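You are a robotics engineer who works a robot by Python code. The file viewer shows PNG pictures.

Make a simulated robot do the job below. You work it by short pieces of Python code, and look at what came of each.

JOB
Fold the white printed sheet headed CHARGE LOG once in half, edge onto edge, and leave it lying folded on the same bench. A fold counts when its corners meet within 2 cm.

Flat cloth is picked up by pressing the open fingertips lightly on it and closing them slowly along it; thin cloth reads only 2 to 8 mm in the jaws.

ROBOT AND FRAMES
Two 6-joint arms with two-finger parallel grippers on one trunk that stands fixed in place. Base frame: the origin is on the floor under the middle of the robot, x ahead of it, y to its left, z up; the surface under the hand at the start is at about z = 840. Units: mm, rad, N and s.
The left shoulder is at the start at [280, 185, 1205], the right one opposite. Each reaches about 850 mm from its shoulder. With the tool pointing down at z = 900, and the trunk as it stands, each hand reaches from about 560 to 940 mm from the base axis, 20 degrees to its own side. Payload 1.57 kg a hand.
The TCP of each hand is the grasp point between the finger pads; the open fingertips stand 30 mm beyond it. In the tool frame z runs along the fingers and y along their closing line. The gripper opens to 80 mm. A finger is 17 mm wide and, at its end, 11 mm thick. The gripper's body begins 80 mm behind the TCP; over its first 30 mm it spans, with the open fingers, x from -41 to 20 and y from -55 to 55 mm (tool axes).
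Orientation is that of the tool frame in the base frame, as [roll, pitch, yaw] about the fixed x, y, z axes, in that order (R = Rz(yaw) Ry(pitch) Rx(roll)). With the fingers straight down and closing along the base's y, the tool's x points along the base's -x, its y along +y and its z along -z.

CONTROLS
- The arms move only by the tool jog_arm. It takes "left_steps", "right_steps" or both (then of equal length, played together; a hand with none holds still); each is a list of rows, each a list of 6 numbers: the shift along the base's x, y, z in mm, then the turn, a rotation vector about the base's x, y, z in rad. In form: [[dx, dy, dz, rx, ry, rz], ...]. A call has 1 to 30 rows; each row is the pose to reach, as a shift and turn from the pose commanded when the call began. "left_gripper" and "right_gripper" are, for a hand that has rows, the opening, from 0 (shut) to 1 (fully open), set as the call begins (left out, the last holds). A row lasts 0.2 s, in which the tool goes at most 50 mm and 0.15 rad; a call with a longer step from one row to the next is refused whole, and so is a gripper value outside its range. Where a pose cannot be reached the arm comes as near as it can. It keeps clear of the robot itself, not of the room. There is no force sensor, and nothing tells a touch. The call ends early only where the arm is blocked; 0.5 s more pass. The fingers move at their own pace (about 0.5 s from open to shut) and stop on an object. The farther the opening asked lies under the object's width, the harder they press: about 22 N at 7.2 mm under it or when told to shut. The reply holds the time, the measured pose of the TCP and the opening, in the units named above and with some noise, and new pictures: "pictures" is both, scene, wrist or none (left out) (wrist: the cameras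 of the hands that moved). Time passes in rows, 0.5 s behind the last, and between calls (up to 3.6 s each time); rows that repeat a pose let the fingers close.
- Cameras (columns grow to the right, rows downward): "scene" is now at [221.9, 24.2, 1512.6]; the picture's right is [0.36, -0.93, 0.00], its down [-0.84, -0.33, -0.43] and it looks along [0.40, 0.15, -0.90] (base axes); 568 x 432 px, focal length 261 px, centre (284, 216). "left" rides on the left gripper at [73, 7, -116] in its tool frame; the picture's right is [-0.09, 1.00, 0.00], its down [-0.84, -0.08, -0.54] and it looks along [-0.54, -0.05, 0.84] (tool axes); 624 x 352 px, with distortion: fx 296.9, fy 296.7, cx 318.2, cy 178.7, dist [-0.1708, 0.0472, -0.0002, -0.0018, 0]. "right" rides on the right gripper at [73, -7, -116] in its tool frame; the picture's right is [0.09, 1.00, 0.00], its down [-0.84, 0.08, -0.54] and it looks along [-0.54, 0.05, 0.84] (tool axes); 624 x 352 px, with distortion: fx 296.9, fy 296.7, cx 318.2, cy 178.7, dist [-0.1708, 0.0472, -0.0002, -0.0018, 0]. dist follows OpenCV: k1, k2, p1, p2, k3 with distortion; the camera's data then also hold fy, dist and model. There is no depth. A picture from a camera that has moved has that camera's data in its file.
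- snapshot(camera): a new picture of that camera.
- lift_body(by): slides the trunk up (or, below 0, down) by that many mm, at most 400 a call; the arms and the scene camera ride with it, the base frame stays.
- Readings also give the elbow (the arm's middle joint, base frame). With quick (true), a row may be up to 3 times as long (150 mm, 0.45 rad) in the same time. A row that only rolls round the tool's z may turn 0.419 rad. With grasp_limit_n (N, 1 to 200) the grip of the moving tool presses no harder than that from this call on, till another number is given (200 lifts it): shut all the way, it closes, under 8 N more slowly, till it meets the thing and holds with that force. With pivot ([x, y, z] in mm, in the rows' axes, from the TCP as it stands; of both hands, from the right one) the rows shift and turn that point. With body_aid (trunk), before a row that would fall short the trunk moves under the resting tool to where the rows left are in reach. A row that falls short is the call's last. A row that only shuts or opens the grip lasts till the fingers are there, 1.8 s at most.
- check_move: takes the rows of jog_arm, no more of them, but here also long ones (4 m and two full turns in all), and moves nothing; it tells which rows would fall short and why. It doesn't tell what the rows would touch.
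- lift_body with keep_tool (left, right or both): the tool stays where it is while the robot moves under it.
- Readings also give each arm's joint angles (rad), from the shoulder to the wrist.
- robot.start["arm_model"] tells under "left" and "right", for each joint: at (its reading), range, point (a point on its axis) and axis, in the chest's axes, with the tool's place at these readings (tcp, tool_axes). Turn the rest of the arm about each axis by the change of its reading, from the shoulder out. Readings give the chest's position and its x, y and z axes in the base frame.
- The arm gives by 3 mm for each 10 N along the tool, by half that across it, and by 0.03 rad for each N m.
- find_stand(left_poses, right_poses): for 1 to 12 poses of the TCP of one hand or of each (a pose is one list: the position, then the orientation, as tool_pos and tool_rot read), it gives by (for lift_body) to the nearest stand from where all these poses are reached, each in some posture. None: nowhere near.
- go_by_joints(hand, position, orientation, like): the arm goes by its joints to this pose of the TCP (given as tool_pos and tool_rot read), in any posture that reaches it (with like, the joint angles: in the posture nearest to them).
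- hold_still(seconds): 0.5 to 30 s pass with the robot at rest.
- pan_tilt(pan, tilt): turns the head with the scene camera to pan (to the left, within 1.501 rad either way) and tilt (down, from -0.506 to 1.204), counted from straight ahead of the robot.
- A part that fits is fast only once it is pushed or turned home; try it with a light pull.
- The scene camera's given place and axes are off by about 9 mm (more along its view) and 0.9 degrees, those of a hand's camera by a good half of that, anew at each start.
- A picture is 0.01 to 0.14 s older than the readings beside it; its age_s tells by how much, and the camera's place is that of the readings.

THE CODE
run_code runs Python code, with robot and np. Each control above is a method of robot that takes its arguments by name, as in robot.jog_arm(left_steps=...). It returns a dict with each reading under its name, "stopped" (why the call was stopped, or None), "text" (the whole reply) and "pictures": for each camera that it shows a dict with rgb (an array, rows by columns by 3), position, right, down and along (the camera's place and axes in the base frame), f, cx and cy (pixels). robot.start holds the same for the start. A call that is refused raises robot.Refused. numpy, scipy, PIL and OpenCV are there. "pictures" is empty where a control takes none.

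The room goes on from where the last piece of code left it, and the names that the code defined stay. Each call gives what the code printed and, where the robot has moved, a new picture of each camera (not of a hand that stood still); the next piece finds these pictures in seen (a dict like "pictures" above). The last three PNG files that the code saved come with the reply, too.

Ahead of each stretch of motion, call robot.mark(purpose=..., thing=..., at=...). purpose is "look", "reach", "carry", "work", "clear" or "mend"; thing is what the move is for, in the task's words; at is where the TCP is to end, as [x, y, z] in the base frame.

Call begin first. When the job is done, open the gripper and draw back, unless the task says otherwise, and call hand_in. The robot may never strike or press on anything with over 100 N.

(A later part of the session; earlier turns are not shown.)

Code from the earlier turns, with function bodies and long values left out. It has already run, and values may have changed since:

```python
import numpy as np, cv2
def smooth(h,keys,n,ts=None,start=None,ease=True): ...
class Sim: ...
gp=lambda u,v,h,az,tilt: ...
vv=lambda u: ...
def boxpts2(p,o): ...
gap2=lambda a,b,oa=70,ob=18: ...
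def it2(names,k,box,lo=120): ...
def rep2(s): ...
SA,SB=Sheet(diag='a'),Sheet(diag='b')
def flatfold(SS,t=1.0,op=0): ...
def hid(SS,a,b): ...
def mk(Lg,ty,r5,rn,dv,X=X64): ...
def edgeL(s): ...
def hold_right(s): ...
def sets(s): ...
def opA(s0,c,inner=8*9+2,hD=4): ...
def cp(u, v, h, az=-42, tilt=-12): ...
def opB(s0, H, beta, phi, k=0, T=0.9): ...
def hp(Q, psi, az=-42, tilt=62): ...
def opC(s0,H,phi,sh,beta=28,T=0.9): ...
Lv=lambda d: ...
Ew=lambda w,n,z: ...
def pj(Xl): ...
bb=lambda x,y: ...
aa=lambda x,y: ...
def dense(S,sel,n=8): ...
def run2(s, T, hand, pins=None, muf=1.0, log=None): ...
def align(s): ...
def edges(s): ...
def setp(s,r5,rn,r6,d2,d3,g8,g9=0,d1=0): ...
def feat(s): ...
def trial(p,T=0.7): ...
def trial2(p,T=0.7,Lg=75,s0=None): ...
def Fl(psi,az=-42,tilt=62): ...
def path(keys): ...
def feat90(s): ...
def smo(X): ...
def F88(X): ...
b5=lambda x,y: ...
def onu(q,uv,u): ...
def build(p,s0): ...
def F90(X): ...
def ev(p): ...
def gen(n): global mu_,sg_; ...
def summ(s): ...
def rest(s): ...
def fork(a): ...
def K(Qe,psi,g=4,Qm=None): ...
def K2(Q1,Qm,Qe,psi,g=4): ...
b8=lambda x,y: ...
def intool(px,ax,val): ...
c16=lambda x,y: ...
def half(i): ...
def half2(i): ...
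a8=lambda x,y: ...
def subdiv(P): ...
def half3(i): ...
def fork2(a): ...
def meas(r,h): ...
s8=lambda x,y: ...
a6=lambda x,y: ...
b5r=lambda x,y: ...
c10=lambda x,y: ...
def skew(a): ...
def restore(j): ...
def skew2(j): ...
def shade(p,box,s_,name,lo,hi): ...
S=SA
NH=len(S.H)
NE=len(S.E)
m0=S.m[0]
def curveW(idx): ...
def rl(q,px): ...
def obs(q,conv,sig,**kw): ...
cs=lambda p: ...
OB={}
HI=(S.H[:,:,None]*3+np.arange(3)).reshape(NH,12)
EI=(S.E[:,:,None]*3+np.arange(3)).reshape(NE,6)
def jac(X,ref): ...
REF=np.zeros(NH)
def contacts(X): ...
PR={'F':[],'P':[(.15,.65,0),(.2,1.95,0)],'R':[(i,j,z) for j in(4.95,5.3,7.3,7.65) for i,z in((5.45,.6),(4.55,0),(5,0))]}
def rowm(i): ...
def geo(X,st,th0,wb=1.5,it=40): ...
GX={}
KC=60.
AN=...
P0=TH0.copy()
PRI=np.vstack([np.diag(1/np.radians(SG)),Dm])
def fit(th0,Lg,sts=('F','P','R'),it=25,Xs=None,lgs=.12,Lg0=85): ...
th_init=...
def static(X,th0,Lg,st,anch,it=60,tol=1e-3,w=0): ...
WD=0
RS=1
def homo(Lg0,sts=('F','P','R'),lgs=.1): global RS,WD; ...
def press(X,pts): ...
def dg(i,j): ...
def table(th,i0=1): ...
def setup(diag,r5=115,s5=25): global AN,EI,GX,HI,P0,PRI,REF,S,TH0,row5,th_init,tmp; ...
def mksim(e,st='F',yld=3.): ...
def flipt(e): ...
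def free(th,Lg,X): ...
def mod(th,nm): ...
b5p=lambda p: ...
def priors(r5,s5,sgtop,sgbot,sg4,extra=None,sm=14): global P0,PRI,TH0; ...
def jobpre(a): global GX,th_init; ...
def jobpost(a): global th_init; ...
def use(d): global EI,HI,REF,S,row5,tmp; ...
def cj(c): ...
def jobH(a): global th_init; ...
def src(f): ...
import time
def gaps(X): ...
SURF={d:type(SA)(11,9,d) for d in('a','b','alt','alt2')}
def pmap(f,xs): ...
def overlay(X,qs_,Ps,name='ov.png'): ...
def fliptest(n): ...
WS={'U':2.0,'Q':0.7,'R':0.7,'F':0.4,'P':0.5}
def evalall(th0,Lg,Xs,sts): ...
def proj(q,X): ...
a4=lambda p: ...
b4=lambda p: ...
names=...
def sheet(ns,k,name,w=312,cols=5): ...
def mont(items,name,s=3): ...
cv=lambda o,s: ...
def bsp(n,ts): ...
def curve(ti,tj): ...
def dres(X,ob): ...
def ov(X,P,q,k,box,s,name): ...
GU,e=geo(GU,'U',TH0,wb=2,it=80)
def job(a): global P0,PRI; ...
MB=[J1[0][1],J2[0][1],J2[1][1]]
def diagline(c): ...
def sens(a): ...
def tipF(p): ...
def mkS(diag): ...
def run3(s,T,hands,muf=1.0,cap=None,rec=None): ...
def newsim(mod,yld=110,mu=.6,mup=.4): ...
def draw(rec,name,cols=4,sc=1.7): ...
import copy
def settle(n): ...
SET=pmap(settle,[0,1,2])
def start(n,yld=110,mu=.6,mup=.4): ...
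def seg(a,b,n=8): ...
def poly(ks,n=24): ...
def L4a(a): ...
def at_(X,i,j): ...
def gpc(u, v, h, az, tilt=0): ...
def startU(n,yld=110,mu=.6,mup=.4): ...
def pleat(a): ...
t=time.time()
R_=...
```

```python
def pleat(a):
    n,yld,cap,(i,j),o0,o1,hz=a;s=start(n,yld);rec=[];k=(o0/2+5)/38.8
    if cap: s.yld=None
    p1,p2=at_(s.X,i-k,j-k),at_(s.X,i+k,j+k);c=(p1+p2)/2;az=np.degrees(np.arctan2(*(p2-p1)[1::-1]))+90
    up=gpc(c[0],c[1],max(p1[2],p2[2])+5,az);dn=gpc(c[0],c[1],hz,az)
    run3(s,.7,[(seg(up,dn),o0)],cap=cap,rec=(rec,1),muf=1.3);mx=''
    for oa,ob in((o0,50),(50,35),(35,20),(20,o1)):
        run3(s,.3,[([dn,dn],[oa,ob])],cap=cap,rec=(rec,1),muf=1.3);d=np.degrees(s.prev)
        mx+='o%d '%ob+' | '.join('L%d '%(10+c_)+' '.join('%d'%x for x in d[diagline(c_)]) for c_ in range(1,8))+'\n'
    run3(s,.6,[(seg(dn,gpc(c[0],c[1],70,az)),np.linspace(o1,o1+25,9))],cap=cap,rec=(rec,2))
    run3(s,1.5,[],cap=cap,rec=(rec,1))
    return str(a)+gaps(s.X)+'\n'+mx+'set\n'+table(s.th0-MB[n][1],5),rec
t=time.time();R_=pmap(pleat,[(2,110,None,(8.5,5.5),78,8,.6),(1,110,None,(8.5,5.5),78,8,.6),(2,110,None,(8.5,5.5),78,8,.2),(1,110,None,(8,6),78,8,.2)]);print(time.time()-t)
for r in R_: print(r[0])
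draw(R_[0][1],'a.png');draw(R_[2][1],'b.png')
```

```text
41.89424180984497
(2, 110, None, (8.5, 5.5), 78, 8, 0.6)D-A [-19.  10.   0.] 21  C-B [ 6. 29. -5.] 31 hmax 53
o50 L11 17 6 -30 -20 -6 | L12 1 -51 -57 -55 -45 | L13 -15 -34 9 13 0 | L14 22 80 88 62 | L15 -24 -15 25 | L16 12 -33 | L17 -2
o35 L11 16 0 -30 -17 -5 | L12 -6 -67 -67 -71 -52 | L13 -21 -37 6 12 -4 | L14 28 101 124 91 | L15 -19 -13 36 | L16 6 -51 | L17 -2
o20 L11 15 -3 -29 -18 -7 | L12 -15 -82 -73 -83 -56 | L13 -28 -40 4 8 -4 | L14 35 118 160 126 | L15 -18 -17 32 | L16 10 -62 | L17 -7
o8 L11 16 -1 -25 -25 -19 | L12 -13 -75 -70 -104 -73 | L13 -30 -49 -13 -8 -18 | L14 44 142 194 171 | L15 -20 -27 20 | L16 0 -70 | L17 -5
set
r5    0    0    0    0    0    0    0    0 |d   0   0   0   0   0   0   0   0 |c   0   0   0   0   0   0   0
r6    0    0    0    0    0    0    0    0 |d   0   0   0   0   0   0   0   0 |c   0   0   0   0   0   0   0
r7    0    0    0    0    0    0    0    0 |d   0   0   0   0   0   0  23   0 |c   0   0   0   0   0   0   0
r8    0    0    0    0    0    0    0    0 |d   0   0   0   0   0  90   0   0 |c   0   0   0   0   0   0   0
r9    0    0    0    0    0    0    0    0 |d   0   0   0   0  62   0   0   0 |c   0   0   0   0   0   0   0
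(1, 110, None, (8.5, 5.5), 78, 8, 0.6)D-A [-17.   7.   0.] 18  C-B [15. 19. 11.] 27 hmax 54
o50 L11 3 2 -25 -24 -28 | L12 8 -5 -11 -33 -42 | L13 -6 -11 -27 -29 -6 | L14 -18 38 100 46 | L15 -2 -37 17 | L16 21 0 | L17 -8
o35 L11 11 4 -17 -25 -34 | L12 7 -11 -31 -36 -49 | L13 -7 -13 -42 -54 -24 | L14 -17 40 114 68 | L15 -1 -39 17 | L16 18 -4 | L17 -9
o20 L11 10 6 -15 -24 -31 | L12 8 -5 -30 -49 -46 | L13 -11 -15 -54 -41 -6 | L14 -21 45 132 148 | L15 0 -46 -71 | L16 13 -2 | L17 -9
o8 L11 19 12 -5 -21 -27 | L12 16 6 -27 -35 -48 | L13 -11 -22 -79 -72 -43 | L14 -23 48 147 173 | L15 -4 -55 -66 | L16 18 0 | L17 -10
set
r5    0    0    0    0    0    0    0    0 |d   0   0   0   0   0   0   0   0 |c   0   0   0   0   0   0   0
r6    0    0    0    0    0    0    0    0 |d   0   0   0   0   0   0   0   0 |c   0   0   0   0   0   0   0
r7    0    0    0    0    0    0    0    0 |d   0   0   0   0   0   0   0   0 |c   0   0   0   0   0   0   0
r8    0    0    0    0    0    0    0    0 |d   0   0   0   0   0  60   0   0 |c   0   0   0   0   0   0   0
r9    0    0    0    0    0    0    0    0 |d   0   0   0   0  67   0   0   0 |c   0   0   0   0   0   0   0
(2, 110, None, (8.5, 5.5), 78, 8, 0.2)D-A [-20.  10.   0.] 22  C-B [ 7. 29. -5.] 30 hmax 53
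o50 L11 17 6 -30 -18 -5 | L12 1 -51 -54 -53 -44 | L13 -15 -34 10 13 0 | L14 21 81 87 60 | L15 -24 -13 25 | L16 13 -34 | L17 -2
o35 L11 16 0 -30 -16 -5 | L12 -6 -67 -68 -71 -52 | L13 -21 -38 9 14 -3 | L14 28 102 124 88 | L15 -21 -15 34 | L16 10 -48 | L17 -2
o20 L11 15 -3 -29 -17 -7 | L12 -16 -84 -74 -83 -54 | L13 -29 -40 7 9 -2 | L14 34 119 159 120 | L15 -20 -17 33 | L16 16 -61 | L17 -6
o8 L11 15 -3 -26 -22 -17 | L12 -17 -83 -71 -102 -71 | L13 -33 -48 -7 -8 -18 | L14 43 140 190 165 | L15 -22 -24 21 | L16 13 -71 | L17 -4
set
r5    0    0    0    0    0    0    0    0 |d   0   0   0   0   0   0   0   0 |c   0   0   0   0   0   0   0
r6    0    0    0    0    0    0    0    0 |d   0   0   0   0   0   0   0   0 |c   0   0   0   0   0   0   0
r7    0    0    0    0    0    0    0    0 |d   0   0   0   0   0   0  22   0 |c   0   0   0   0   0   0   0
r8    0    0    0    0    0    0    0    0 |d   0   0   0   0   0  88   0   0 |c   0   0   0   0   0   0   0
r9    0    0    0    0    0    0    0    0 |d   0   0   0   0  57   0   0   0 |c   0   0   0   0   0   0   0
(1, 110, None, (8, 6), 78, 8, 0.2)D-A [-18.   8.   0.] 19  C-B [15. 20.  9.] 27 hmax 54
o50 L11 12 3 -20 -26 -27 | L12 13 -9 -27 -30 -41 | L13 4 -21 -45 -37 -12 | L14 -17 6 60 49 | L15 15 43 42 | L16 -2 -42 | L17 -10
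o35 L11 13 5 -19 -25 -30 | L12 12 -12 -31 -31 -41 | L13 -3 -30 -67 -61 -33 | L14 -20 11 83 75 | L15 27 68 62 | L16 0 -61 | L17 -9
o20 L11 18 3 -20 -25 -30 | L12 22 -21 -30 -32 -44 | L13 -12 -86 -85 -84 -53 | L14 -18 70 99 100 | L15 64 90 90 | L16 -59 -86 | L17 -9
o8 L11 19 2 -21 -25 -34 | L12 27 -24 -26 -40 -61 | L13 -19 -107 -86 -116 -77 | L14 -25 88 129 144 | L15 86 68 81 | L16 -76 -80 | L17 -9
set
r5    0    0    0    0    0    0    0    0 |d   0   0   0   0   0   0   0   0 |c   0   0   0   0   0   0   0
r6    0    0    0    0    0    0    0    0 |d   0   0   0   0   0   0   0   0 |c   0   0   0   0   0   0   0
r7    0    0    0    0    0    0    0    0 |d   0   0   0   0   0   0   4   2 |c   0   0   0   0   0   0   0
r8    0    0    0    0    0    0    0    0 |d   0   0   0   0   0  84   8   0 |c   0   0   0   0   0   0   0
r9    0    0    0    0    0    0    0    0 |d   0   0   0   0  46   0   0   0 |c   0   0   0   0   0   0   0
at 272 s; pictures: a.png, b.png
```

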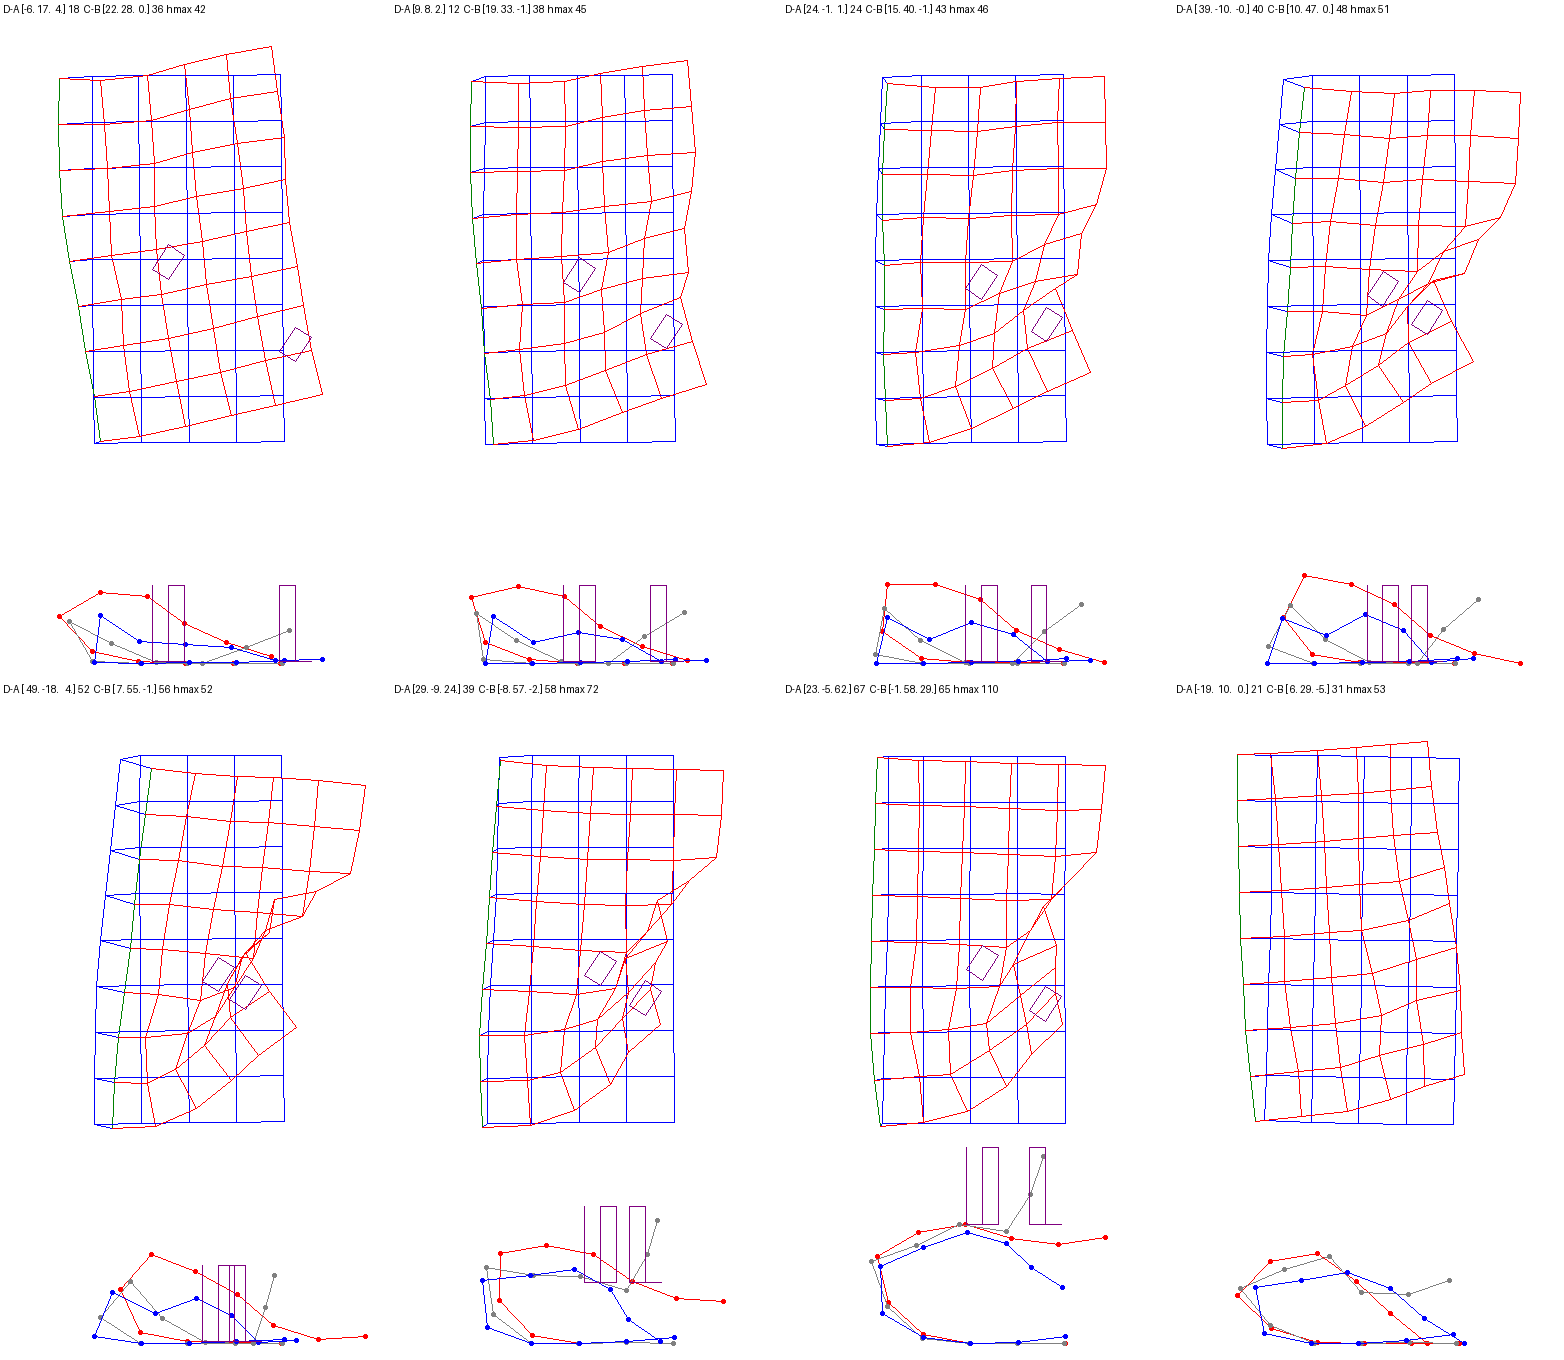

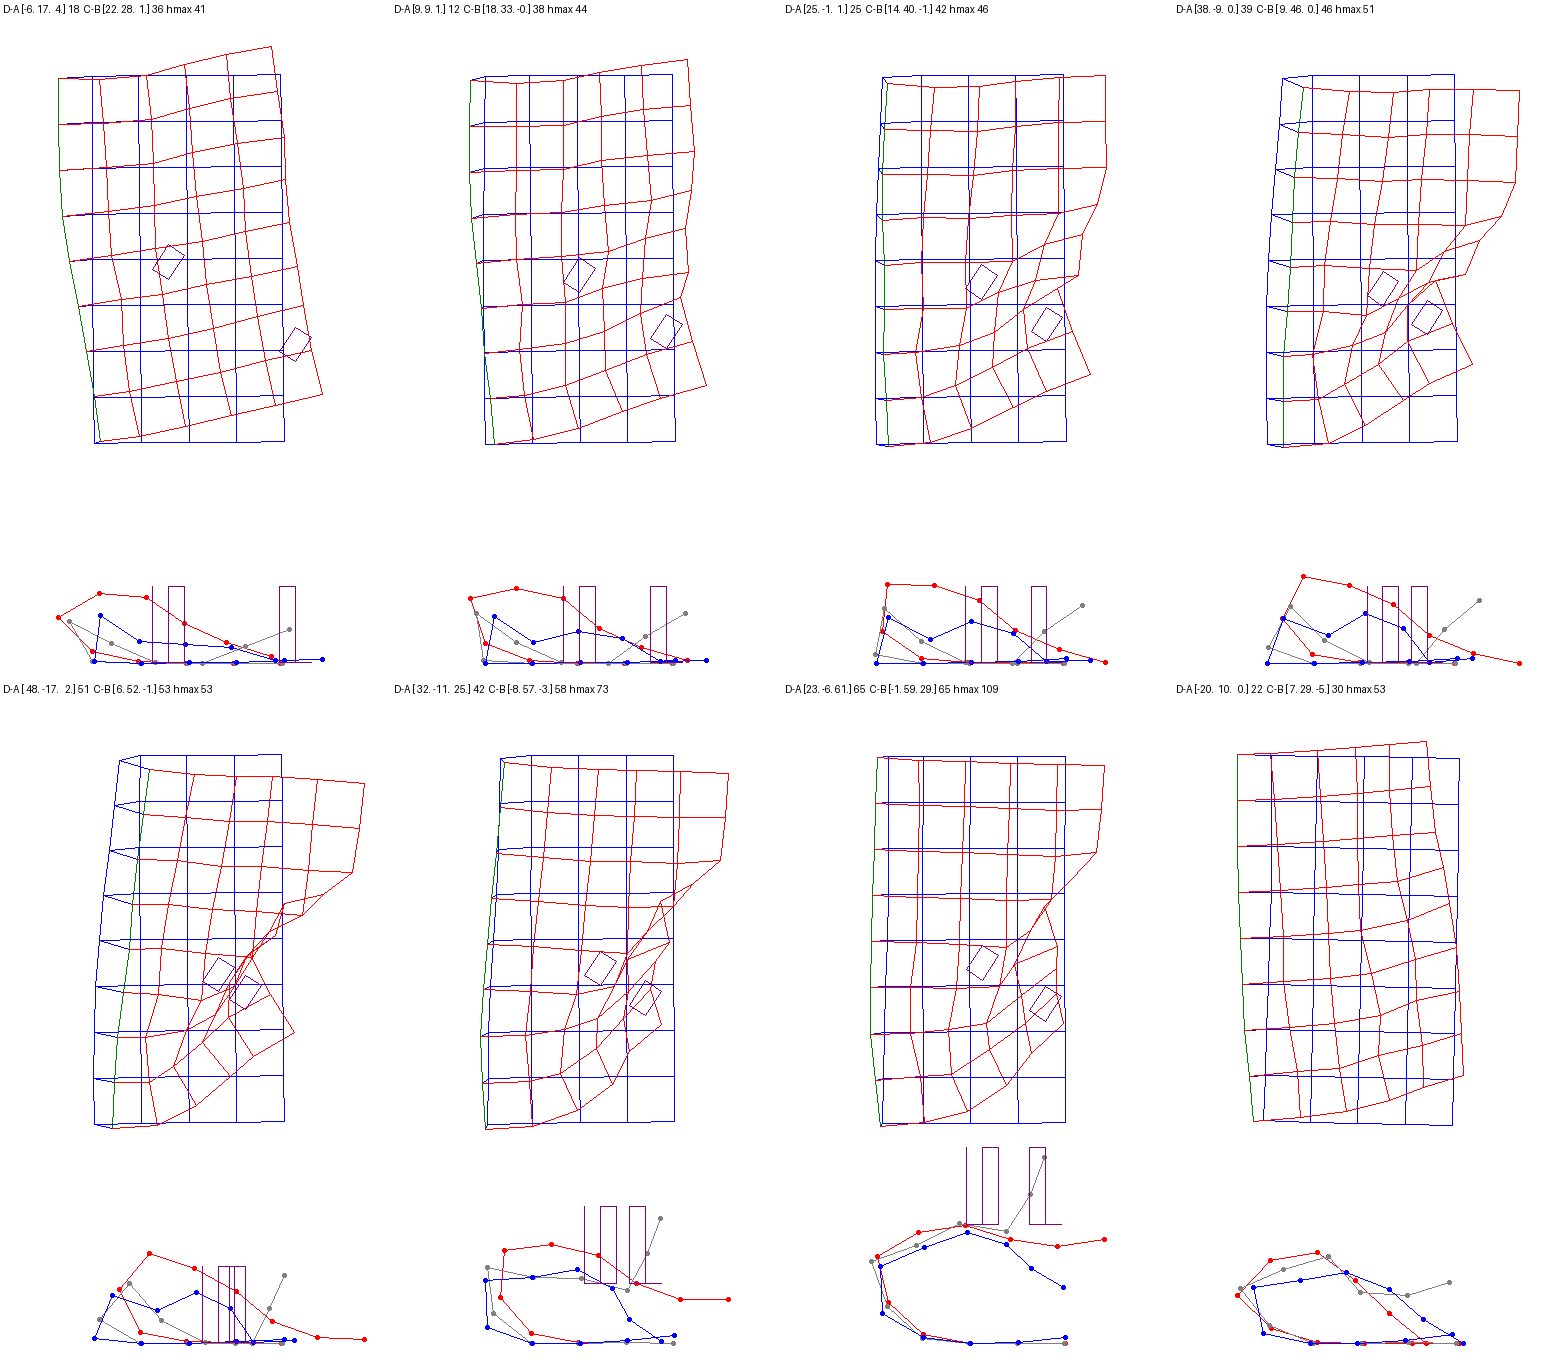

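```python
def dragsim(s,tD,tC,T=.8,hold=(0,8,18,26),rel=1.5):
    X0=s.X.copy();idx=list(hold)+[90,98];tgt=X0[idx].copy();tgt[-2]=X0[0]+tD;tgt[-1]=X0[8]+tC;src_=X0[idx]
    s.run(T,pins=lambda a:(idx,src_+(tgt-src_)*min(1,a*1.3)));s.run(.5,pins=lambda a:(list(hold),src_[:len(hold)]));s.run(rel);return s
def fr(a):
    n,ch,mu=a;s=start(n,110,mu,mu*.75)
    for i,p in ch: s.th0[i]+=np.radians(p)
    s.yld=None;s.run(1.5);out=[str((n,mu))+' rest '+gaps(s.X)];X=s.X.copy();pv=s.prev.copy()
    for tD,tC in(([10,-12,2],[-10,-10,2]),([-10,-12,2],[-25,-10,2])):
        s.X=X.copy();s.V*=0;s.prev=pv.copy();dragsim(s,np.array(tD),np.array(tC));out.append('   '+str((tD,tC))+gaps(s.X))
    return '\n'.join(out),None
setup('b',70,20)
ch1=[(dg(9,4),60),(dg(8,5),70),(dg(7,6),15)]
t=time.time();R_=pmap(fr,[(1,ch1,.6),(2,ch1,.6),(1,ch1,1.),(2,ch1,1.)]);print(time.time()-t)
for r in R_: print(r[0])
```

```text
37.07999658584595
(1, 0.6) rest D-A [-17.  10.   0.] 20  C-B [18. 23.  6.] 30 hmax 54
   ([10, -12, 2], [-10, -10, 2])D-A [ 1.  4. -0.] 4  C-B [24. 16.  6.] 30 hmax 56
   ([-10, -12, 2], [-25, -10, 2])D-A [-19.   9.   0.] 21  C-B [15. 22.  8.] 28 hmax 55
(2, 0.6) rest D-A [-21.   9.  -0.] 23  C-B [ 6. 27. -2.] 27 hmax 54
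   ([10, -12, 2], [-10, -10, 2])D-A [-22.  10.   0.] 24  C-B [ 6. 27. -2.] 28 hmax 54
   ([-10, -12, 2], [-25, -10, 2])D-A [-22.   9.   0.] 24  C-B [ 6. 27. -2.] 28 hmax 54
(1, 1.0) rest D-A [-21.  11.   0.] 24  C-B [17. 25.  6.] 31 hmax 55
   ([10, -12, 2], [-10, -10, 2])D-A [ 1.  1. -0.] 2  C-B [20. 13.  8.] 25 hmax 57
   ([-10, -12, 2], [-25, -10, 2])D-A [-17.   6.   0.] 18  C-B [13. 19.  9.] 25 hmax 54
(2, 1.0) rest D-A [-22.   9.   0.] 24  C-B [ 6. 27. -2.] 28 hmax 54
   ([10, -12, 2], [-10, -10, 2])D-A [-24.  10.   0.] 26  C-B [ 6. 28. -3.] 29 hmax 54
   ([-10, -12, 2], [-25, -10, 2])D-A [-23.  10.   0.] 25  C-B [ 6. 28. -2.] 29 hmax 54
at 272 s; pictures: none, as the robot has not moved
```

```python
print(start(1).ks/(9810*SURF['b'].m[0]),start(2).ks/(9810*SURF['b'].m[0]),np.unique(np.round(S.kw/m0*60**3)),np.unique(S.m).round(1))
setup('b',70,20)
for n in range(3):
    diag,th,Lg,Xs=MB[n]
    for ks_ in(1500,200,30):
        KS=ks_;X,H,p,it=static(Xs['U'],th,Lg,'U',AN['U'],it=400,tol=1e-6);print(n,ks_,it,gaps(X))
KS=1500
```

```text
152.90519877675843 157.49548900607184 [342. 367. 709.] [609.3]
0 1500 18 D-A [-22.  10.   1.] 24  C-B [14. 17. 24.] 33 hmax 55
0 200 36 D-A [-9. 15.  0.] 18  C-B [28. 32. 59.] 73 hmax 62
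0 30 35 D-A [-10.  13.   0.] 17  C-B [22. 33. 65.] 76 hmax 69
1 1500 23 D-A [-23.   9.   0.] 24  C-B [17. 17. 21.] 32 hmax 55
1 200 42 D-A [-7. 14.  0.] 15  C-B [33. 26. 41.] 59 hmax 56
1 30 34 D-A [-7. 14. -0.] 15  C-B [33. 30. 52.] 68 hmax 57
2 1500 104 D-A [-19.  11.   0.] 22  C-B [20. 22. 31.] 43 hmax 55
2 200 43 D-A [-19.  13.   1.] 23  C-B [22. 25. 35.] 48 hmax 54
2 30 20 D-A [-20.  14.   1.] 25  C-B [20. 33. 56.] 68 hmax 61
at 272 s; pictures: none, as the robot has not moved
```

```python
import scipy.linalg as sla
def static(X,th0,Lg,st,anch,it=80,tol=2e-4,w=0,f=None):
    X=X.copy();k=Lg**3*S.kw;mu=1e-3;ai,ax=anch;ia=np.ravel([[3*i,3*i+1] for i in ai]);kk=k/m0
    gv=np.tile([0,0,1.],99)
    if f is not None: gv[270:272]-=f;gv[0:2]+=f
    if w: X0=X.copy();rd0,Jd=dres(X,OB[st]);JJ=w*Jd.T@Jd
    def parts(X):
        th,Jh,e,Je,ed,l=jac(X,REF);rc,Jc=contacts(X);rp,Jp=press(X,PR[st]);ra=(X[ai,:2]-ax).ravel()
        E=.5*(kk*(th-th0)**2).sum()+.5*KS*(e@e)+gv@X.ravel()+.5*KC*(rc@rc)+.5*200*(rp@rp)+.5*2*(ra@ra)
        g=Jh.T@(kk*(th-th0))+KS*Je.T@e+gv+KC*Jc.T@rc+200*Jp.T@rp.reshape(-1);g[ia]+=2*ra
        if w: rd=rd0+Jd@(X-X0).ravel();E+=.5*w*rd@rd;g+=w*Jd.T@rd
        return E,g,(Jh,kk,Je,Jc,Jp,e,ed,l,th)
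    def hess(p):
        Jh,kk,Je,Jc,Jp=p[:5];H=Jh.T@(kk[:,None]*Jh)+KS*Je.T@Je+KC*Jc.T@Jc+200*Jp.T@Jp+(JJ if w else 0);H[ia,ia]+=2;return H
    E,g,p=parts(X);H=None
    for n in range(it):
        if H is None: H=hess(p)
        c=sla.cho_factor(H+mu*np.eye(297),check_finite=False);d=-sla.cho_solve(c,g,check_finite=False)
        X2=X+d.reshape(99,3);e2=np.linalg.norm(X2[S.E[:,1]]-X2[S.E[:,0]],axis=1)-S.l0-(p[5]+p[2]@d)
        X2=X2-sla.cho_solve(c,KS*p[2].T@e2,check_finite=False).reshape(99,3);E2,g2,p2=parts(X2)
        if E2<E:
            dE=E-E2;X,E,g,p=X2,E2,g2,p2;H=None;mu=max(mu/3,1e-4)
            if dE<tol and mu<.02: break
        else:
            mu*=6
            if mu>1e3: break
    return X,hess(p),p,n
def fullH(X,th0,Lg,p,H):
    # add geometric stiffness by finite differences of the internal force directions
    Jh,kk,Je,Jc,Jp,e,ed,l,th=p;tau=kk*(th-th0);T=KS*e;H=H.copy()
    for n in range(NE):
        M=T[n]/l[n]*(np.eye(3)-np.outer(ed[n],ed[n]));ix=EI[n];H[np.ix_(ix,ix)]+=np.block([[M,-M],[-M,M]])
    Y=X[S.H];G0=angG(Y);K=np.zeros((NH,12,12))
    for a in range(12):
        Y2=Y.copy();Y2[:,a//3,a%3]+=1e-4;K[:,a]=(angG(Y2)-G0)/1e-4
    K=(K+K.transpose(0,2,1))/2*tau[:,None,None];np.add.at(H,(HI[:,:,None],HI[:,None,:]),K);return H
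class _T: pass
def angG(Y):
    t=copy.copy(S);t.H=np.arange(NH*4).reshape(NH,4);return t.ang(Y.reshape(-1,3))[1].transpose(1,0,2).reshape(NH,12)
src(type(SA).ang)
KS=150;diag,th,Lg,Xs=MB[2];t=time.time();X,H,p,it=static(Xs['U'],th,Lg,'U',AN['U'],it=300,tol=1e-6);print(it,time.time()-t)
Hf=fullH(X,th,Lg,p,H);print(np.linalg.eigvalsh(H)[:6],np.linalg.eigvalsh(Hf)[:6],time.time()-t)
```

```text
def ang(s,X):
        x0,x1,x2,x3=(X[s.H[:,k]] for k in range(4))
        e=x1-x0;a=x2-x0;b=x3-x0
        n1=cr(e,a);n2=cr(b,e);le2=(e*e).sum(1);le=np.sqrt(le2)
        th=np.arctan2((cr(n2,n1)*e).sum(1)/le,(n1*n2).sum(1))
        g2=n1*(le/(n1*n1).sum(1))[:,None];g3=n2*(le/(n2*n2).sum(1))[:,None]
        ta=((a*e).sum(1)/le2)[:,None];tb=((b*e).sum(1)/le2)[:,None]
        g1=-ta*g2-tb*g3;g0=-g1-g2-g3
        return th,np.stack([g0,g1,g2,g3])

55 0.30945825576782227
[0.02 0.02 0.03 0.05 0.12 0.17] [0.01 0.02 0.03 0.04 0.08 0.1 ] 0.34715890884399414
at 272 s; pictures: none, as the robot has not moved
```

```python
SIGF=4.
def evalall2(x,Xs,sts,jacob=True):
    th0,Lg=x[:NH],np.exp(x[NH]);r=[];J=[];out={}
    for k,st in enumerate(sts):
        f=x[NH+1+2*k:NH+3+2*k]*SIGF*(st not in('R','S','T'))
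        X,H,p,n=static(Xs[st],th0,Lg,st,AN[st],w=WD*WS.get(st,1)**2,f=f);rd,Jd=dres(X,OB[st]);Jh,kk=p[:2];w=RS*WS.get(st,1);out[st]=X;r.append(w*rd)
        Hf=fullH(X,th0,Lg,p,H);ev,U_=np.linalg.eigh(Hf);B=np.zeros((297,len(x)));B[:,:NH]=Jh.T*kk;B[:,NH]=-3*Jh.T@(kk*(p[8]-th0))
        if st not in('R','S','T'):
            for a in(0,1): B[270+a,NH+1+2*k+a]=SIGF;B[a,NH+1+2*k+a]=-SIGF
        J.append(w*(Jd@U_/np.maximum(ev,.004))@(U_.T@B))
    return r,np.vstack(J),out
def fit2(x,sts,Xs,Lg0,lgs=.12,it=10):
    n=len(x);Q=np.eye(n);Q[:NH,:NH]=PRI.T@PRI;Q[NH,NH]=1/lgs**2;x0=np.zeros(n);x0[:NH]=P0;x0[NH]=np.log(Lg0);mu=30.
    cost=lambda r,x:sum(a@a for a in r)+(x-x0)@Q@(x-x0)
    r,J,Xs=evalall2(x,Xs,sts);c=cost(r,x);Dg=np.r_[np.ones(NH),30,.05*np.ones(n-NH-1)]
    for k in range(it):
        d=-np.linalg.solve(J.T@J+Q+mu*np.diag(Dg),J.T@np.concatenate(r)+Q@(x-x0));r2,J2,X2=evalall2(x+d,Xs,sts);c2=cost(r2,x+d)
        if c2<c: x,r,J,Xs,c=x+d,r2,J2,X2,c2;mu=max(mu/2.5,.5)
        else: mu*=5
    return x,Xs,'cost %d rms %s Lg %.1f f %s'%(c,[float(round(np.sqrt((a**2).mean())/RS/WS.get(st,1),1)) for a,st in zip(r,sts)],np.exp(x[NH]),np.round(x[NH+1:]*SIGF).astype(int).tolist())
WS={'U':1.0,'Q':0.6,'R':0.6,'F':0.5,'P':0.5}
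def job2(a):
    global KS,WD,RS
    diag,ks_,Lg0,r5,sts=a;setup(diag,80,20);priors(r5,20,24,4,10);KS=ks_
    x=np.r_[MB[2][1] if diag=='b' else th_init,np.log(Lg0),np.zeros(2*len(sts))];Xs=dict(GX)
    for WD,RS in((1.,1.5),(.2,1.2),(.04,1),(.008,1),(0,1)): x,Xs,msg=fit2(x,sts,Xs,Lg0,it=10)
    return str(a)+msg+'\n'+'\n'.join(st+' '+gaps(Xs[st]) for st in sts)+'\n'+table(x[:NH],3),(diag,x[:NH],float(np.exp(x[NH])),Xs,ks_,x)
ST5=('U','R','Q','F','P')
t=time.time();J3=pmap(job2,[('b',150,70,65,ST5),('b',30,70,65,ST5)]);print(time.time()-t)
for j in J3: print(j[0])
```

```text
56.908931493759155
('b', 150, 70, 65, ('U', 'R', 'Q', 'F', 'P'))cost 1004 rms [1.8, 2.4, 1.5, 2.6, 2.6] Lg 60.1 f [-2, -2, 0, 0, -3, -1, -4, -3, -6, 1]
U D-A [-20.  10.  -0.] 23  C-B [19. 20. 25.] 37 hmax 54
R D-A [-10.   3.  20.] 22  C-B [-32.  15.  70.] 79 hmax 76
Q D-A [-28.  10.  -0.] 29  C-B [15. 22. 23.] 35 hmax 54
F D-A [-28.   7.  -0.] 29  C-B [10. 17. 28.] 35 hmax 54
P D-A [-44.  13.  -0.] 46  C-B [ 9. 28. 24.] 38 hmax 54
r3   12   12   11   10    8    6    4    4 |d   0  -3  -4  -6  -6  -6  -6  -7 |c   1   1   1   2   2   2   2
r4   -2   -6   -5    0    7   12   16   19 |d  -5  -4  -5  -3  -3  -5  -4  -4 |c   2   1   1   1   1   2   1
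r5   16   19   23   29   36   43   50   54 |d  -2 -20  -5  -1 -12   6  -9 -36 |c   6   5   2   3   6  -1  -6
r6    0   -5  -11  -14  -17  -26  -40  -49 |d -36 -10   2  -9  -2 -43 -36   4 |c  10   8   4   3  13   7  -4
r7   10   14   19   23   26   32   44   47 |d  -8   9  -6 -12 -59 -10  -3 -37 |c  10   7   5   4  19  -1  -1
r8   -1   -2   -5  -10  -13  -22  -28  -27 |d  15 -12 -22 -62 -18 -12 -27  15 |c  11   8   9   1  28   0  -3
r9  -32  -36  -35  -32  -27  -20  -19  -19 |d -27 -23 -63 -16  -1 -24  13   8 |c  16   7  11  -2  28   0  -2
('b', 30, 70, 65, ('U', 'R', 'Q', 'F', 'P'))cost 1052 rms [1.7, 2.6, 1.4, 2.8, 2.1] Lg 58.7 f [-5, 0, 0, 0, -5, 1, -5, -1, -8, 2]
U D-A [-21.   9.  -0.] 22  C-B [15. 21. 27.] 37 hmax 54
R D-A [-11.   3.  11.] 16  C-B [-35.  21.  72.] 82 hmax 78
Q D-A [-24.   9.  -0.] 26  C-B [13. 23. 27.] 38 hmax 54
F D-A [-26.   6.  -0.] 26  C-B [ 7. 18. 29.] 35 hmax 54
P D-A [-45.  14.  -0.] 47  C-B [ 5. 30. 30.] 43 hmax 54
r3   13   13   11   10    8    6    4    2 |d   0  -4  -5  -6  -6  -6  -7  -9 |c   1   1   2   2   2   3   2
r4   -2   -4   -4    0    4    8   13   18 |d  -6  -5  -7  -5  -4  -4  -3  -4 |c   2   2   1   1   2   1   1
r5    8   11   15   21   27   33   39   43 |d -10 -30 -16 -12 -28  10  -8 -11 |c   2  10   6   0  11   2  -6
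r6  -26  -22  -15   -3    9    5  -14  -36 |d -38 -17   1  -6   2 -49 -46 -57 |c   2  11   3 -15  23  16   2
r7    7   13   20   25   28   33   44   56 |d  -9  11   0  -5 -71 -37 -29   3 |c   2   9   2 -23  32  16  -4
r8  -13  -15  -20  -23  -25  -20  -19  -20 |d  15 -15 -13 -76 -15 -18  -2  -1 |c   9  12   4 -31  36  14  -6
r9  -40  -43  -45  -36  -28  -23  -20  -19 |d -28 -22 -65   1 -21   2  -1  10 |c  16  15   2 -37  45  13  -7
at 272 s; pictures: none, as the robot has not moved
```

```python
KS=150;setup('b',80,20)
t=time.time();J4=pmap(job2,[('b',150,72,75,('U','R','Q')),('b',150,80,85,('U','R','P'))]);print(time.time()-t)
for j in J4: print(j[0])
MB=[J3[0][1][:4],J4[0][1][:4],J4[1][1][:4]]
SET=pmap(settle,[0,1,2]);print([x[0] for x in SET])
```

```text
34.22804093360901
('b', 150, 72, 75, ('U', 'R', 'Q'))cost 602 rms [1.4, 1.9, 1.1] Lg 62.1 f [-6, 1, 0, 0, -7, 2]
U D-A [-23.   8.  -0.] 24  C-B [16. 18. 23.] 33 hmax 56
R D-A [-8.  1. 19.] 21  C-B [-33.  13.  69.] 78 hmax 77
Q D-A [-27.   9.  -0.] 28  C-B [15. 20. 22.] 34 hmax 56
r3   10   12   13   12   10    9    7    6 |d  -2   1  -3  -6  -6  -7  -6  -6 |c  -1   1   2   2   3   2   2
r4    6    0   -2    3   10   16   21   24 |d  -4  -4  -6  -3  -4  -5  -4  -4 |c   2   1   1   1   2   2   1
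r5   23   25   29   34   41   48   55   58 |d -11 -35 -13  -5 -13   8 -12 -27 |c   9   8   4   4   4  -2  -5
r6   -9  -13  -16  -18  -20  -26  -39  -47 |d -54 -16  -2  -9   4 -43 -27   7 |c  13  10   5   5   9   4  -4
r7   15   21   27   30   31   35   46   48 |d  -9   9  -5  -9 -57  -8  -2 -37 |c  11   9   6   6  16   0  -1
r8   -3   -2   -4   -8  -13  -23  -29  -27 |d  20 -10 -20 -63 -22  -9 -20  12 |c   9   9  10   4  27   0  -6
r9  -37  -40  -38  -34  -28  -22  -21  -22 |d -25 -17 -62 -20  -3 -17   8  11 |c  14   6  11   1  29   2  -6
('b', 150, 80, 85, ('U', 'R', 'P'))cost 1009 rms [1.8, 2.5, 3.3] Lg 63.1 f [0, 1, 0, 0, -13, 6]
U D-A [-22.   8.  -0.] 23  C-B [15. 19. 25.] 35 hmax 54
R D-A [-14.   4.  18.] 23  C-B [-28.  18.  66.] 75 hmax 77
P D-A [-47.  27.  -0.] 54  C-B [ 9. 55. 63.] 84 hmax 67
r3   10   11   11    9    6    2   -2   -5 |d  -4  -2  -7  -9 -11 -11 -10 -11 |c   0   2   3   3   4   3   3
r4    0   -7   -6    0    9   20   35   52 |d  -8  -8  -8  -6  -5  -4   0  -2 |c   3   2   2   2   2   0   0
r5   31   34   40   48   55   62   66   67 |d -20 -27  -7   4  -6  22 -30 -40 |c   9   8   0   2   1 -21   2
r6   11    8    4   -2  -11  -29  -43  -43 |d -37 -14   4  -9   3 -58 -23  17 |c  12  13   3   3  11 -22  -3
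r7   23   23   25   29   35   43   44   42 |d -19  10 -10  -8 -71 -21   3 -26 |c  13  16   5   0  15 -18  -2
r8   14   16   14    8    0   -6  -11  -13 |d  19 -17 -22 -88 -22  -6 -20  21 |c  12  19  13   1  17 -13  -3
r9  -43  -45  -41  -36  -29  -24  -23  -24 |d -29 -13 -88 -15  -7 -22  12  22 |c  15  15  14  -2  18  -9  -1
['D-A [-20.  10.   0.] 23  C-B [20. 21. 32.] 43 hmax 54', 'D-A [-6.  8.  0.] 10  C-B [25. 19. 40.] 51 hmax 53', 'D-A [-22.   8.   0.] 23  C-B [15. 19. 25.] 35 hmax 54']
at 272 s; pictures: none, as the robot has not moved
```

```python
def pleat(a):
    n,yld,(i1,j1),(i2,j2),o1=a;s=start(n,yld);rec=[];hz=.5
    p1,p2=at_(s.X,i1,j1),at_(s.X,i2,j2);o0=min(80,np.linalg.norm((p2-p1)[:2])-11);c=(p1+p2)/2;az=np.degrees(np.arctan2(*(p2-p1)[1::-1]))+90
    up=gpc(c[0],c[1],max(p1[2],p2[2])+5,az);dn=gpc(c[0],c[1],hz,az)
    run3(s,.6,[(seg(up,dn),o0)],rec=(rec,1),muf=1.3)
    run3(s,.7,[([dn,dn],[o0,o1])],rec=(rec,3),muf=1.3)
    run3(s,.5,[([dn]+seg(dn,gpc(c[0],c[1],70,az),3),[o1,o1+25,o1+40,o1+50,o1+50])],rec=(rec,3))
    run3(s,1.3,[],rec=(rec,1));d=np.degrees(s.th0-MB[n][1]);ks=np.argsort(-abs(d))[:6]
    return str(a)+' '+gaps(s.X)+'\n      '+' '.join('%s-%s:%d'%(divmod(int(S.H[k,0]),9),divmod(int(S.H[k,1]),9),d[k]) for k in ks if abs(d[k])>4).replace(', ',','),rec
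V_=[((7.35,4.35),(9.65,6.65)),((6.4,5.4),(8.7,7.7)),((7.3,5.3),(9.6,7.6)),((6.6,7.4),(9.6,7.4)),((7.4,7.4),(9.8,7.4)),((5.6,7.4),(8.5,7.4)),((6.5,6.4),(9.4,7.6))]
t=time.time();R_=pmap(pleat,[(n,115,a,b,8) for a,b in V_ for n in(0,2)]);print(time.time()-t)
for r in R_: print(r[0])
```

```text
78.92174911499023
(0, 115, (7.35, 4.35), (9.65, 6.65), 8) D-A [-15.   6.  -0.] 16  C-B [ 5. 21. -5.] 22 hmax 53
      (8,6)-(9,5):79 (9,5)-(10,4):57 (7,7)-(8,6):15
(2, 115, (7.35, 4.35), (9.65, 6.65), 8) D-A [-14.  17.  -0.] 22  C-B [23. 31. 12.] 41 hmax 55
      (8,6)-(9,5):76 (9,5)-(10,4):58 (7,7)-(8,6):14
(0, 115, (6.4, 5.4), (8.7, 7.7), 8) D-A [-5. 25.  0.] 26  C-B [45. 37. 21.] 62 hmax 55
      (7,7)-(8,6):50 (8,6)-(9,5):30
(2, 115, (6.4, 5.4), (8.7, 7.7), 8) D-A [-18.  18.   0.] 25  C-B [19. 37. 54.] 68 hmax 59
      (7,7)-(8,6):42
(0, 115, (7.3, 5.3), (9.6, 7.6), 8) D-A [-26.  11.   0.] 28  C-B [ 3. 24. -4.] 25 hmax 54
      (8,7)-(9,6):84 (9,6)-(10,5):50 (8,7)-(9,7):-12
(2, 115, (7.3, 5.3), (9.6, 7.6), 8) D-A [-13.  17.   0.] 21  C-B [22. 29. 35.] 51 hmax 56
      (8,7)-(9,6):95 (7,8)-(8,7):51 (8,6)-(9,6):-24
(0, 115, (6.6, 7.4), (9.6, 7.4), 8) D-A [-26.   7.   0.] 27  C-B [12. 17. 27.] 34 hmax 55
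      
(2, 115, (6.6, 7.4), (9.6, 7.4), 8) D-A [-16.  10.  -0.] 19  C-B [ 2. 41. 67.] 79 hmax 71
      
(0, 115, (7.4, 7.4), (9.8, 7.4), 8) D-A [-21.   1.   0.] 21  C-B [10. 22. 24.] 34 hmax 54
      (8,7)-(8,8):12
(2, 115, (7.4, 7.4), (9.8, 7.4), 8) D-A [-12.  10.  -0.] 16  C-B [ 4. 40. 67.] 78 hmax 71
      
(0, 115, (5.6, 7.4), (8.5, 7.4), 8) D-A [-21.  11.   0.] 23  C-B [20. 20. 32.] 42 hmax 54
      
(2, 115, (5.6, 7.4), (8.5, 7.4), 8) D-A [-5. 12.  0.] 13  C-B [17. 34. 69.] 78 hmax 73
      
(0, 115, (6.5, 6.4), (9.4, 7.6), 8) D-A [ 4. 22.  0.] 22  C-B [43. 30. 17.] 55 hmax 56
      (7,7)-(8,6):105 (8,7)-(8,8):59 (7,8)-(8,7):-35 (4,7)-(4,8):25 (4,6)-(4,7):18 (8,6)-(9,5):10
(2, 115, (6.5, 6.4), (9.4, 7.6), 8) D-A [-10.  15.   0.] 18  C-B [16. 31. 58.] 68 hmax 63
      (7,7)-(8,6):92 (7,8)-(8,7):-53 (8,7)-(8,8):37
at 272 s; pictures: none, as the robot has not moved
```

```python
def ideal(flip):
    ang_=np.radians([0,0,0,10,35,90,35,15,0,-5]);d=np.cumsum(ang_);pts=np.r_[[[58,0]],[58,0]+np.cumsum(27.9*np.c_[-np.cos(d),np.sin(d)],0)]
    X=np.zeros((11,9,3));X[:,:,0]=pts[:,:1];X[:,:,2]=np.maximum(pts[:,1:],0);X[:,:,1]=67-27*np.arange(9)
    if flip:
        X=X[::-1].copy();X[:,:,1]=-83-X[:,:,1]
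    return X.reshape(99,3)
def variant(a):
    n,rev,flip,r5=a;diag,th,Lg,Xs=MB[n];th=th.copy()
    if rev: k=th[rowm(5)].copy();th=-th;th[rowm(5)]=k.mean()
    if r5: th[rowm(5)]=np.radians(r5)
    s=Sim(SURF[diag],ideal(flip),Lg,'l',t=1.0,damp=25);s.prev=REF.copy()
    for f in(.25,.5,.75,1):
        s.th0=th*f;s.th0[rowm(5)]=th[rowm(5)];s.run(.4)
    s.damp=10;s.run(1.5);return str(a)+gaps(s.X),s.X
print(np.degrees(jac(ideal(1),REF)[0][rowm(5)]).round())
t=time.time();R_=pmap(variant,[(n,rev,flip,None) for rev,flip in((0,0),(0,1),(1,0),(1,1)) for n in range(3)]);print(time.time()-t)
for r in R_: print(r[0])
```

```text
[90. 90. 90. 90. 90. 90. 90. 90.]
38.20512771606445
(0, 0, 0, None)D-A [-31.  18.   0.] 35  C-B [22. 29. 27.] 46 hmax 54
(1, 0, 0, None)D-A [-11.  11.   0.] 15  C-B [26. 21. 37.] 50 hmax 52
(2, 0, 0, None)D-A [-32.   9.   0.] 33  C-B [ 8. 23. 12.] 27 hmax 56
(0, 0, 1, None)D-A [234.   2. -58.] 241  C-B [ 224.   -1. -107.] 249 hmax 108
(1, 0, 1, None)D-A [273.  -3.  40.] 276  C-B [274.  -9.  -9.] 275 hmax 40
(2, 0, 1, None)D-A [-5. -6.  8.] 12  C-B [ 23. -12.   3.] 26 hmax 48
(0, 1, 0, None)D-A [-279.   -1.    0.] 279  C-B [-239.   26.   85.] 255 hmax 85
(1, 1, 0, None)D-A [-278.   -2.    1.] 278  C-B [-244.   19.   78.] 257 hmax 78
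(2, 1, 0, None)D-A [-276.   -1.    0.] 276  C-B [-232.   38.   98.] 255 hmax 98
(0, 1, 1, None)D-A [-66. -71.   4.] 97  C-B [  5. -63.  10.] 64 hmax 93
(1, 1, 1, None)D-A [-62. -71.   9.] 94  C-B [  8. -63.   9.] 64 hmax 97
(2, 1, 1, None)D-A [-17. -47. -11.] 51  C-B [ 22. -47. -10.] 53 hmax 64
at 272 s; pictures: none, as the robot has not moved
```

```python
KS=150;setup('b',80,20)
pR_=np.array([0,0,0,0,.3,.8,1,1]);pL_=pR_[::-1]
KN={'r6R':[(rowm(6),pR_)],'r7R':[(rowm(7),pR_)],'r4L':[(rowm(4),pL_)],'r5L':[(rowm(5),pL_)],'r3L':[(rowm(3),pL_)],'p14':[([dg(9,4),dg(8,5),dg(7,6)],np.array([.8,1,.2]))],'p12':[([dg(9,2),dg(8,3),dg(7,4)],np.array([1,1,.4]))],'p13':[([dg(9,3),dg(8,4),dg(7,5)],np.array([1,1,.3]))],'r9':[(rowm(9),np.ones(8))],'r9R':[(rowm(9),pR_)],'r8R':[(rowm(8),pR_)],'r4':[(rowm(4),np.ones(8))],'r6':[(rowm(6),np.ones(8))]}
def combo(a):
    n,ch=a;diag,th,Lg,Xs=MB[n];X=SET[n][1]
    for f in(.33,.66,1):
        t2=th.copy()
        for k,v in ch.items():
            for i,p in KN[k]: t2[i]+=f*np.radians(v*p)
        X=static(X,t2,Lg,'U',AN['U'],it=200)[0]
    return gaps(X)[:-8],X
CS=[{},{'r6R':50},{'r6R':90},{'r6R':60,'r7R':-30},{'r4L':30},{'r5L':30},{'p14':60},{'p12':60},{'p13':60},{'r9':35},{'r9R':50},{'r8R':50},{'r6R':60,'p14':60},{'r6R':60,'p12':60},{'r6R':60,'p13':60},{'r4L':30,'p14':60},{'r6R':60,'p14':60,'r4L':30},{'r6R':60,'p12':60,'r4L':30},{'r6R':60,'r4L':30},{'r6R':90,'r4':30}]
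t=time.time();R_=pmap(combo,[(n,c) for c in CS for n in range(3)]);print(time.time()-t)
for k,c in enumerate(CS): print(c);print('     '+' || '.join(R_[3*k+n][0].replace('.','').replace('D-A ','').replace('C-B ','') for n in range(3)))
```

```text
18.981895923614502
{}
     [-6 13 -0] 15  [32 24 31] 50 || [10  6 -0] 12  [34 17 43] 57 || [-24   1  -0] 24  [ 5 15 21] 26
{'r6R': 50}
     [-18   7  -0] 19  [12 16 31] 37 || [ 2 -1 -0] 2  [18  9 40] 45 || [-24   0  -0] 24  [ 2 13 19] 23
{'r6R': 90}
     [-25   1  -0] 25  [-6  8 33] 34 || [-10  -7   1] 12  [-5  1 37] 38 || [-32  -9   1] 33  [-24   3  18] 30
{'r6R': 60, 'r7R': -30}
     [-4 14 -0] 15  [28 26 40] 55 || [ 8  6 -0] 10  [27 18 47] 56 || [-16  16  -0] 22  [14 35 60] 71
{'r4L': 30}
     [19 15 -0] 24  [45 30 49] 73 || [24  4 -0] 24  [38 16 47] 63 || [-7  3 -0] 7  [18 13 28] 35
{'r5L': 30}
     [-8 10 -0] 13  [23 22 41] 52 || [ 6  4 -0] 8  [25 18 55] 63 || [-14   4  -0] 15  [12 17 40] 45
{'p14': 60}
     [-13   8  -0] 15  [13 21 -4] 25 || [ 3 -1 -0] 3  [14 13  2] 19 || [-22  -1   1] 22  [-5 21  3] 22
{'p12': 60}
     [-2 14 -0] 15  [31 19  4] 37 || [11  7 -0] 13  [33 10 16] 38 || [-17   7  -0] 18  [12 12 13] 22
{'p13': 60}
     [-11   9  -0] 14  [19 19  2] 27 || [ 4  0 -0] 4  [20 10  9] 24 || [-21   0  -0] 21  [ 2 17  7] 18
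{'r9': 35}
     [-19   7  -0] 20  [17 16 25] 35 || [ 1 -1 -0] 1  [21  7 27] 35 || [-27   1  -0] 27  [ 2 15 19] 24
{'r9R': 50}
     [-15   8  -0] 17  [19 16 23] 34 || [ 1 -1 -0] 1  [19  8 28] 35 || [-24   0  -0] 24  [ 3 15 21] 26
{'r8R': 50}
     [-16   8  -0] 17  [20 16 25] 36 || [ 2  1 -0] 2  [24  9 32] 41 || [-25  -2   1] 25  [-1 12 26] 29
{'r6R': 60, 'p14': 60}
     [-25   1  -0] 25  [-9 12  1] 15 || [-10  -8   1] 13  [-10   4   3] 11 || [-25  -6   1] 26  [-18  15   4] 24
{'r6R': 60, 'p12': 60}
     [-17   6  -0] 18  [ 7 10 10] 15 || [ 1 -1 -0] 1  [11  2 15] 19 || [-19   4  -0] 19  [ 3  8 11] 14
{'r6R': 60, 'p13': 60}
     [-24   2  -0] 24  [-3 11  8] 14 || [-9 -7  1] 12  [-5  1 10] 11 || [-23  -5   1] 24  [-11  11  11] 19
{'r4L': 30, 'p14': 60}
     [ 6  5 -0] 8  [21 15 -5] 27 || [18 -3 -0] 18  [21  9  1] 23 || [-9 -5  1] 11  [-2 15 -0] 15
{'r6R': 60, 'p14': 60, 'r4L': 30}
     [-7 -1  1] 7  [ 1  8 -1] 8 || [  7 -11  -0] 13  [-2 -0  2] 2 || [-12 -10   1] 16  [-14  10  -1] 18
{'r6R': 60, 'p12': 60, 'r4L': 30}
     [ 3  3 -0] 4  [16  5  5] 17 || [15 -4 -0] 15  [17 -2 14] 22 || [-7  0 -0] 7  [7 4 9] 12
{'r6R': 60, 'r4L': 30}
     [ 6  6 -0] 8  [26 16 37] 48 || [14 -4 -0] 15  [21  6 42] 47 || [-10   0  -0] 10  [11  9 26] 29
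{'r6R': 90, 'r4': 30}
     [11  2 -0] 11  [25 10 31] 41 || [21 -5 -0] 21  [23  3 36] 43 || [ 5  9 -0] 10  [27 24 49] 61
at 272 s; pictures: none, as the robot has not moved
```

```python
V_=[((8.35,3.35),(9.65,4.65)),((7.85,3.85),(9.65,5.65)),((7.35,3.35),(9.65,5.65)),((7.85,2.85),(9.65,4.65)),((7.5,4.2),(9.6,6.3))]
t=time.time();R_=pmap(pleat,[(n,115,a,b,8) for a,b in V_ for n in(0,1,2)]);print(time.time()-t)
for r in R_: print(r[0])
```

```text
100.74542593955994
(0, 115, (8.35, 3.35), (9.65, 4.65), 8) D-A [-28.  12.   0.] 30  C-B [17. 22. 22.] 35 hmax 55
      
(1, 115, (8.35, 3.35), (9.65, 4.65), 8) D-A [1. 6. 0.] 6  C-B [27. 17. 44.] 54 hmax 53
      
(2, 115, (8.35, 3.35), (9.65, 4.65), 8) D-A [-35.   4.   0.] 35  C-B [ 2. 20. 21.] 29 hmax 57
      
(0, 115, (7.85, 3.85), (9.65, 5.65), 8) D-A [-29.   9.   0.] 30  C-B [10. 23. 12.] 27 hmax 54
      (9,5)-(10,4):71
(1, 115, (7.85, 3.85), (9.65, 5.65), 8) D-A [5. 4. 0.] 7  C-B [28. 15. 45.] 55 hmax 52
      
(2, 115, (7.85, 3.85), (9.65, 5.65), 8) D-A [-27.   3.   0.] 27  C-B [ 5. 17. 20.] 27 hmax 56
      
(0, 115, (7.35, 3.35), (9.65, 5.65), 8) D-A [-25.  10.   0.] 27  C-B [14. 20. 18.] 31 hmax 54
      (8,5)-(9,4):75 (7,6)-(8,5):5
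(1, 115, (7.35, 3.35), (9.65, 5.65), 8) D-A [ 1. -0.  0.] 1  C-B [20.  8. 22.] 31 hmax 54
      (8,5)-(9,4):78
(2, 115, (7.35, 3.35), (9.65, 5.65), 8) D-A [-32.   4.  -0.] 32  C-B [ 2. 20. 16.] 26 hmax 56
      (9,4)-(10,3):27 (9,5)-(10,4):17 (8,5)-(9,4):12
(0, 115, (7.85, 2.85), (9.65, 4.65), 8) D-A [-22.  13.  -0.] 26  C-B [20. 24. 10.] 33 hmax 53
      (9,4)-(10,3):58 (9,3)-(9,4):-7
(1, 115, (7.85, 2.85), (9.65, 4.65), 8) D-A [2. 5. 0.] 6  C-B [27. 16. 44.] 54 hmax 53
      
(2, 115, (7.85, 2.85), (9.65, 4.65), 8) D-A [-10.  16.  -0.] 18  C-B [26. 31. 30.] 51 hmax 55
      (9,4)-(10,3):81 (8,5)-(9,4):36
(0, 115, (7.5, 4.2), (9.6, 6.3), 8) D-A [-24.   9.   0.] 26  C-B [14. 19. 17.] 29 hmax 54
      (9,4)-(10,3):37 (8,5)-(9,4):13 (9,5)-(10,4):10
(1, 115, (7.5, 4.2), (9.6, 6.3), 8) D-A [-2.  7. -0.] 7  C-B [27. 17. 42.] 53 hmax 53
      
(2, 115, (7.5, 4.2), (9.6, 6.3), 8) D-A [-12.  16.  -0.] 20  C-B [22. 35. 53.] 67 hmax 57
      (9,5)-(10,4):28 (7,6)-(8,5):9 (9,4)-(10,3):7
at 272 s; pictures: none, as the robot has not moved
```

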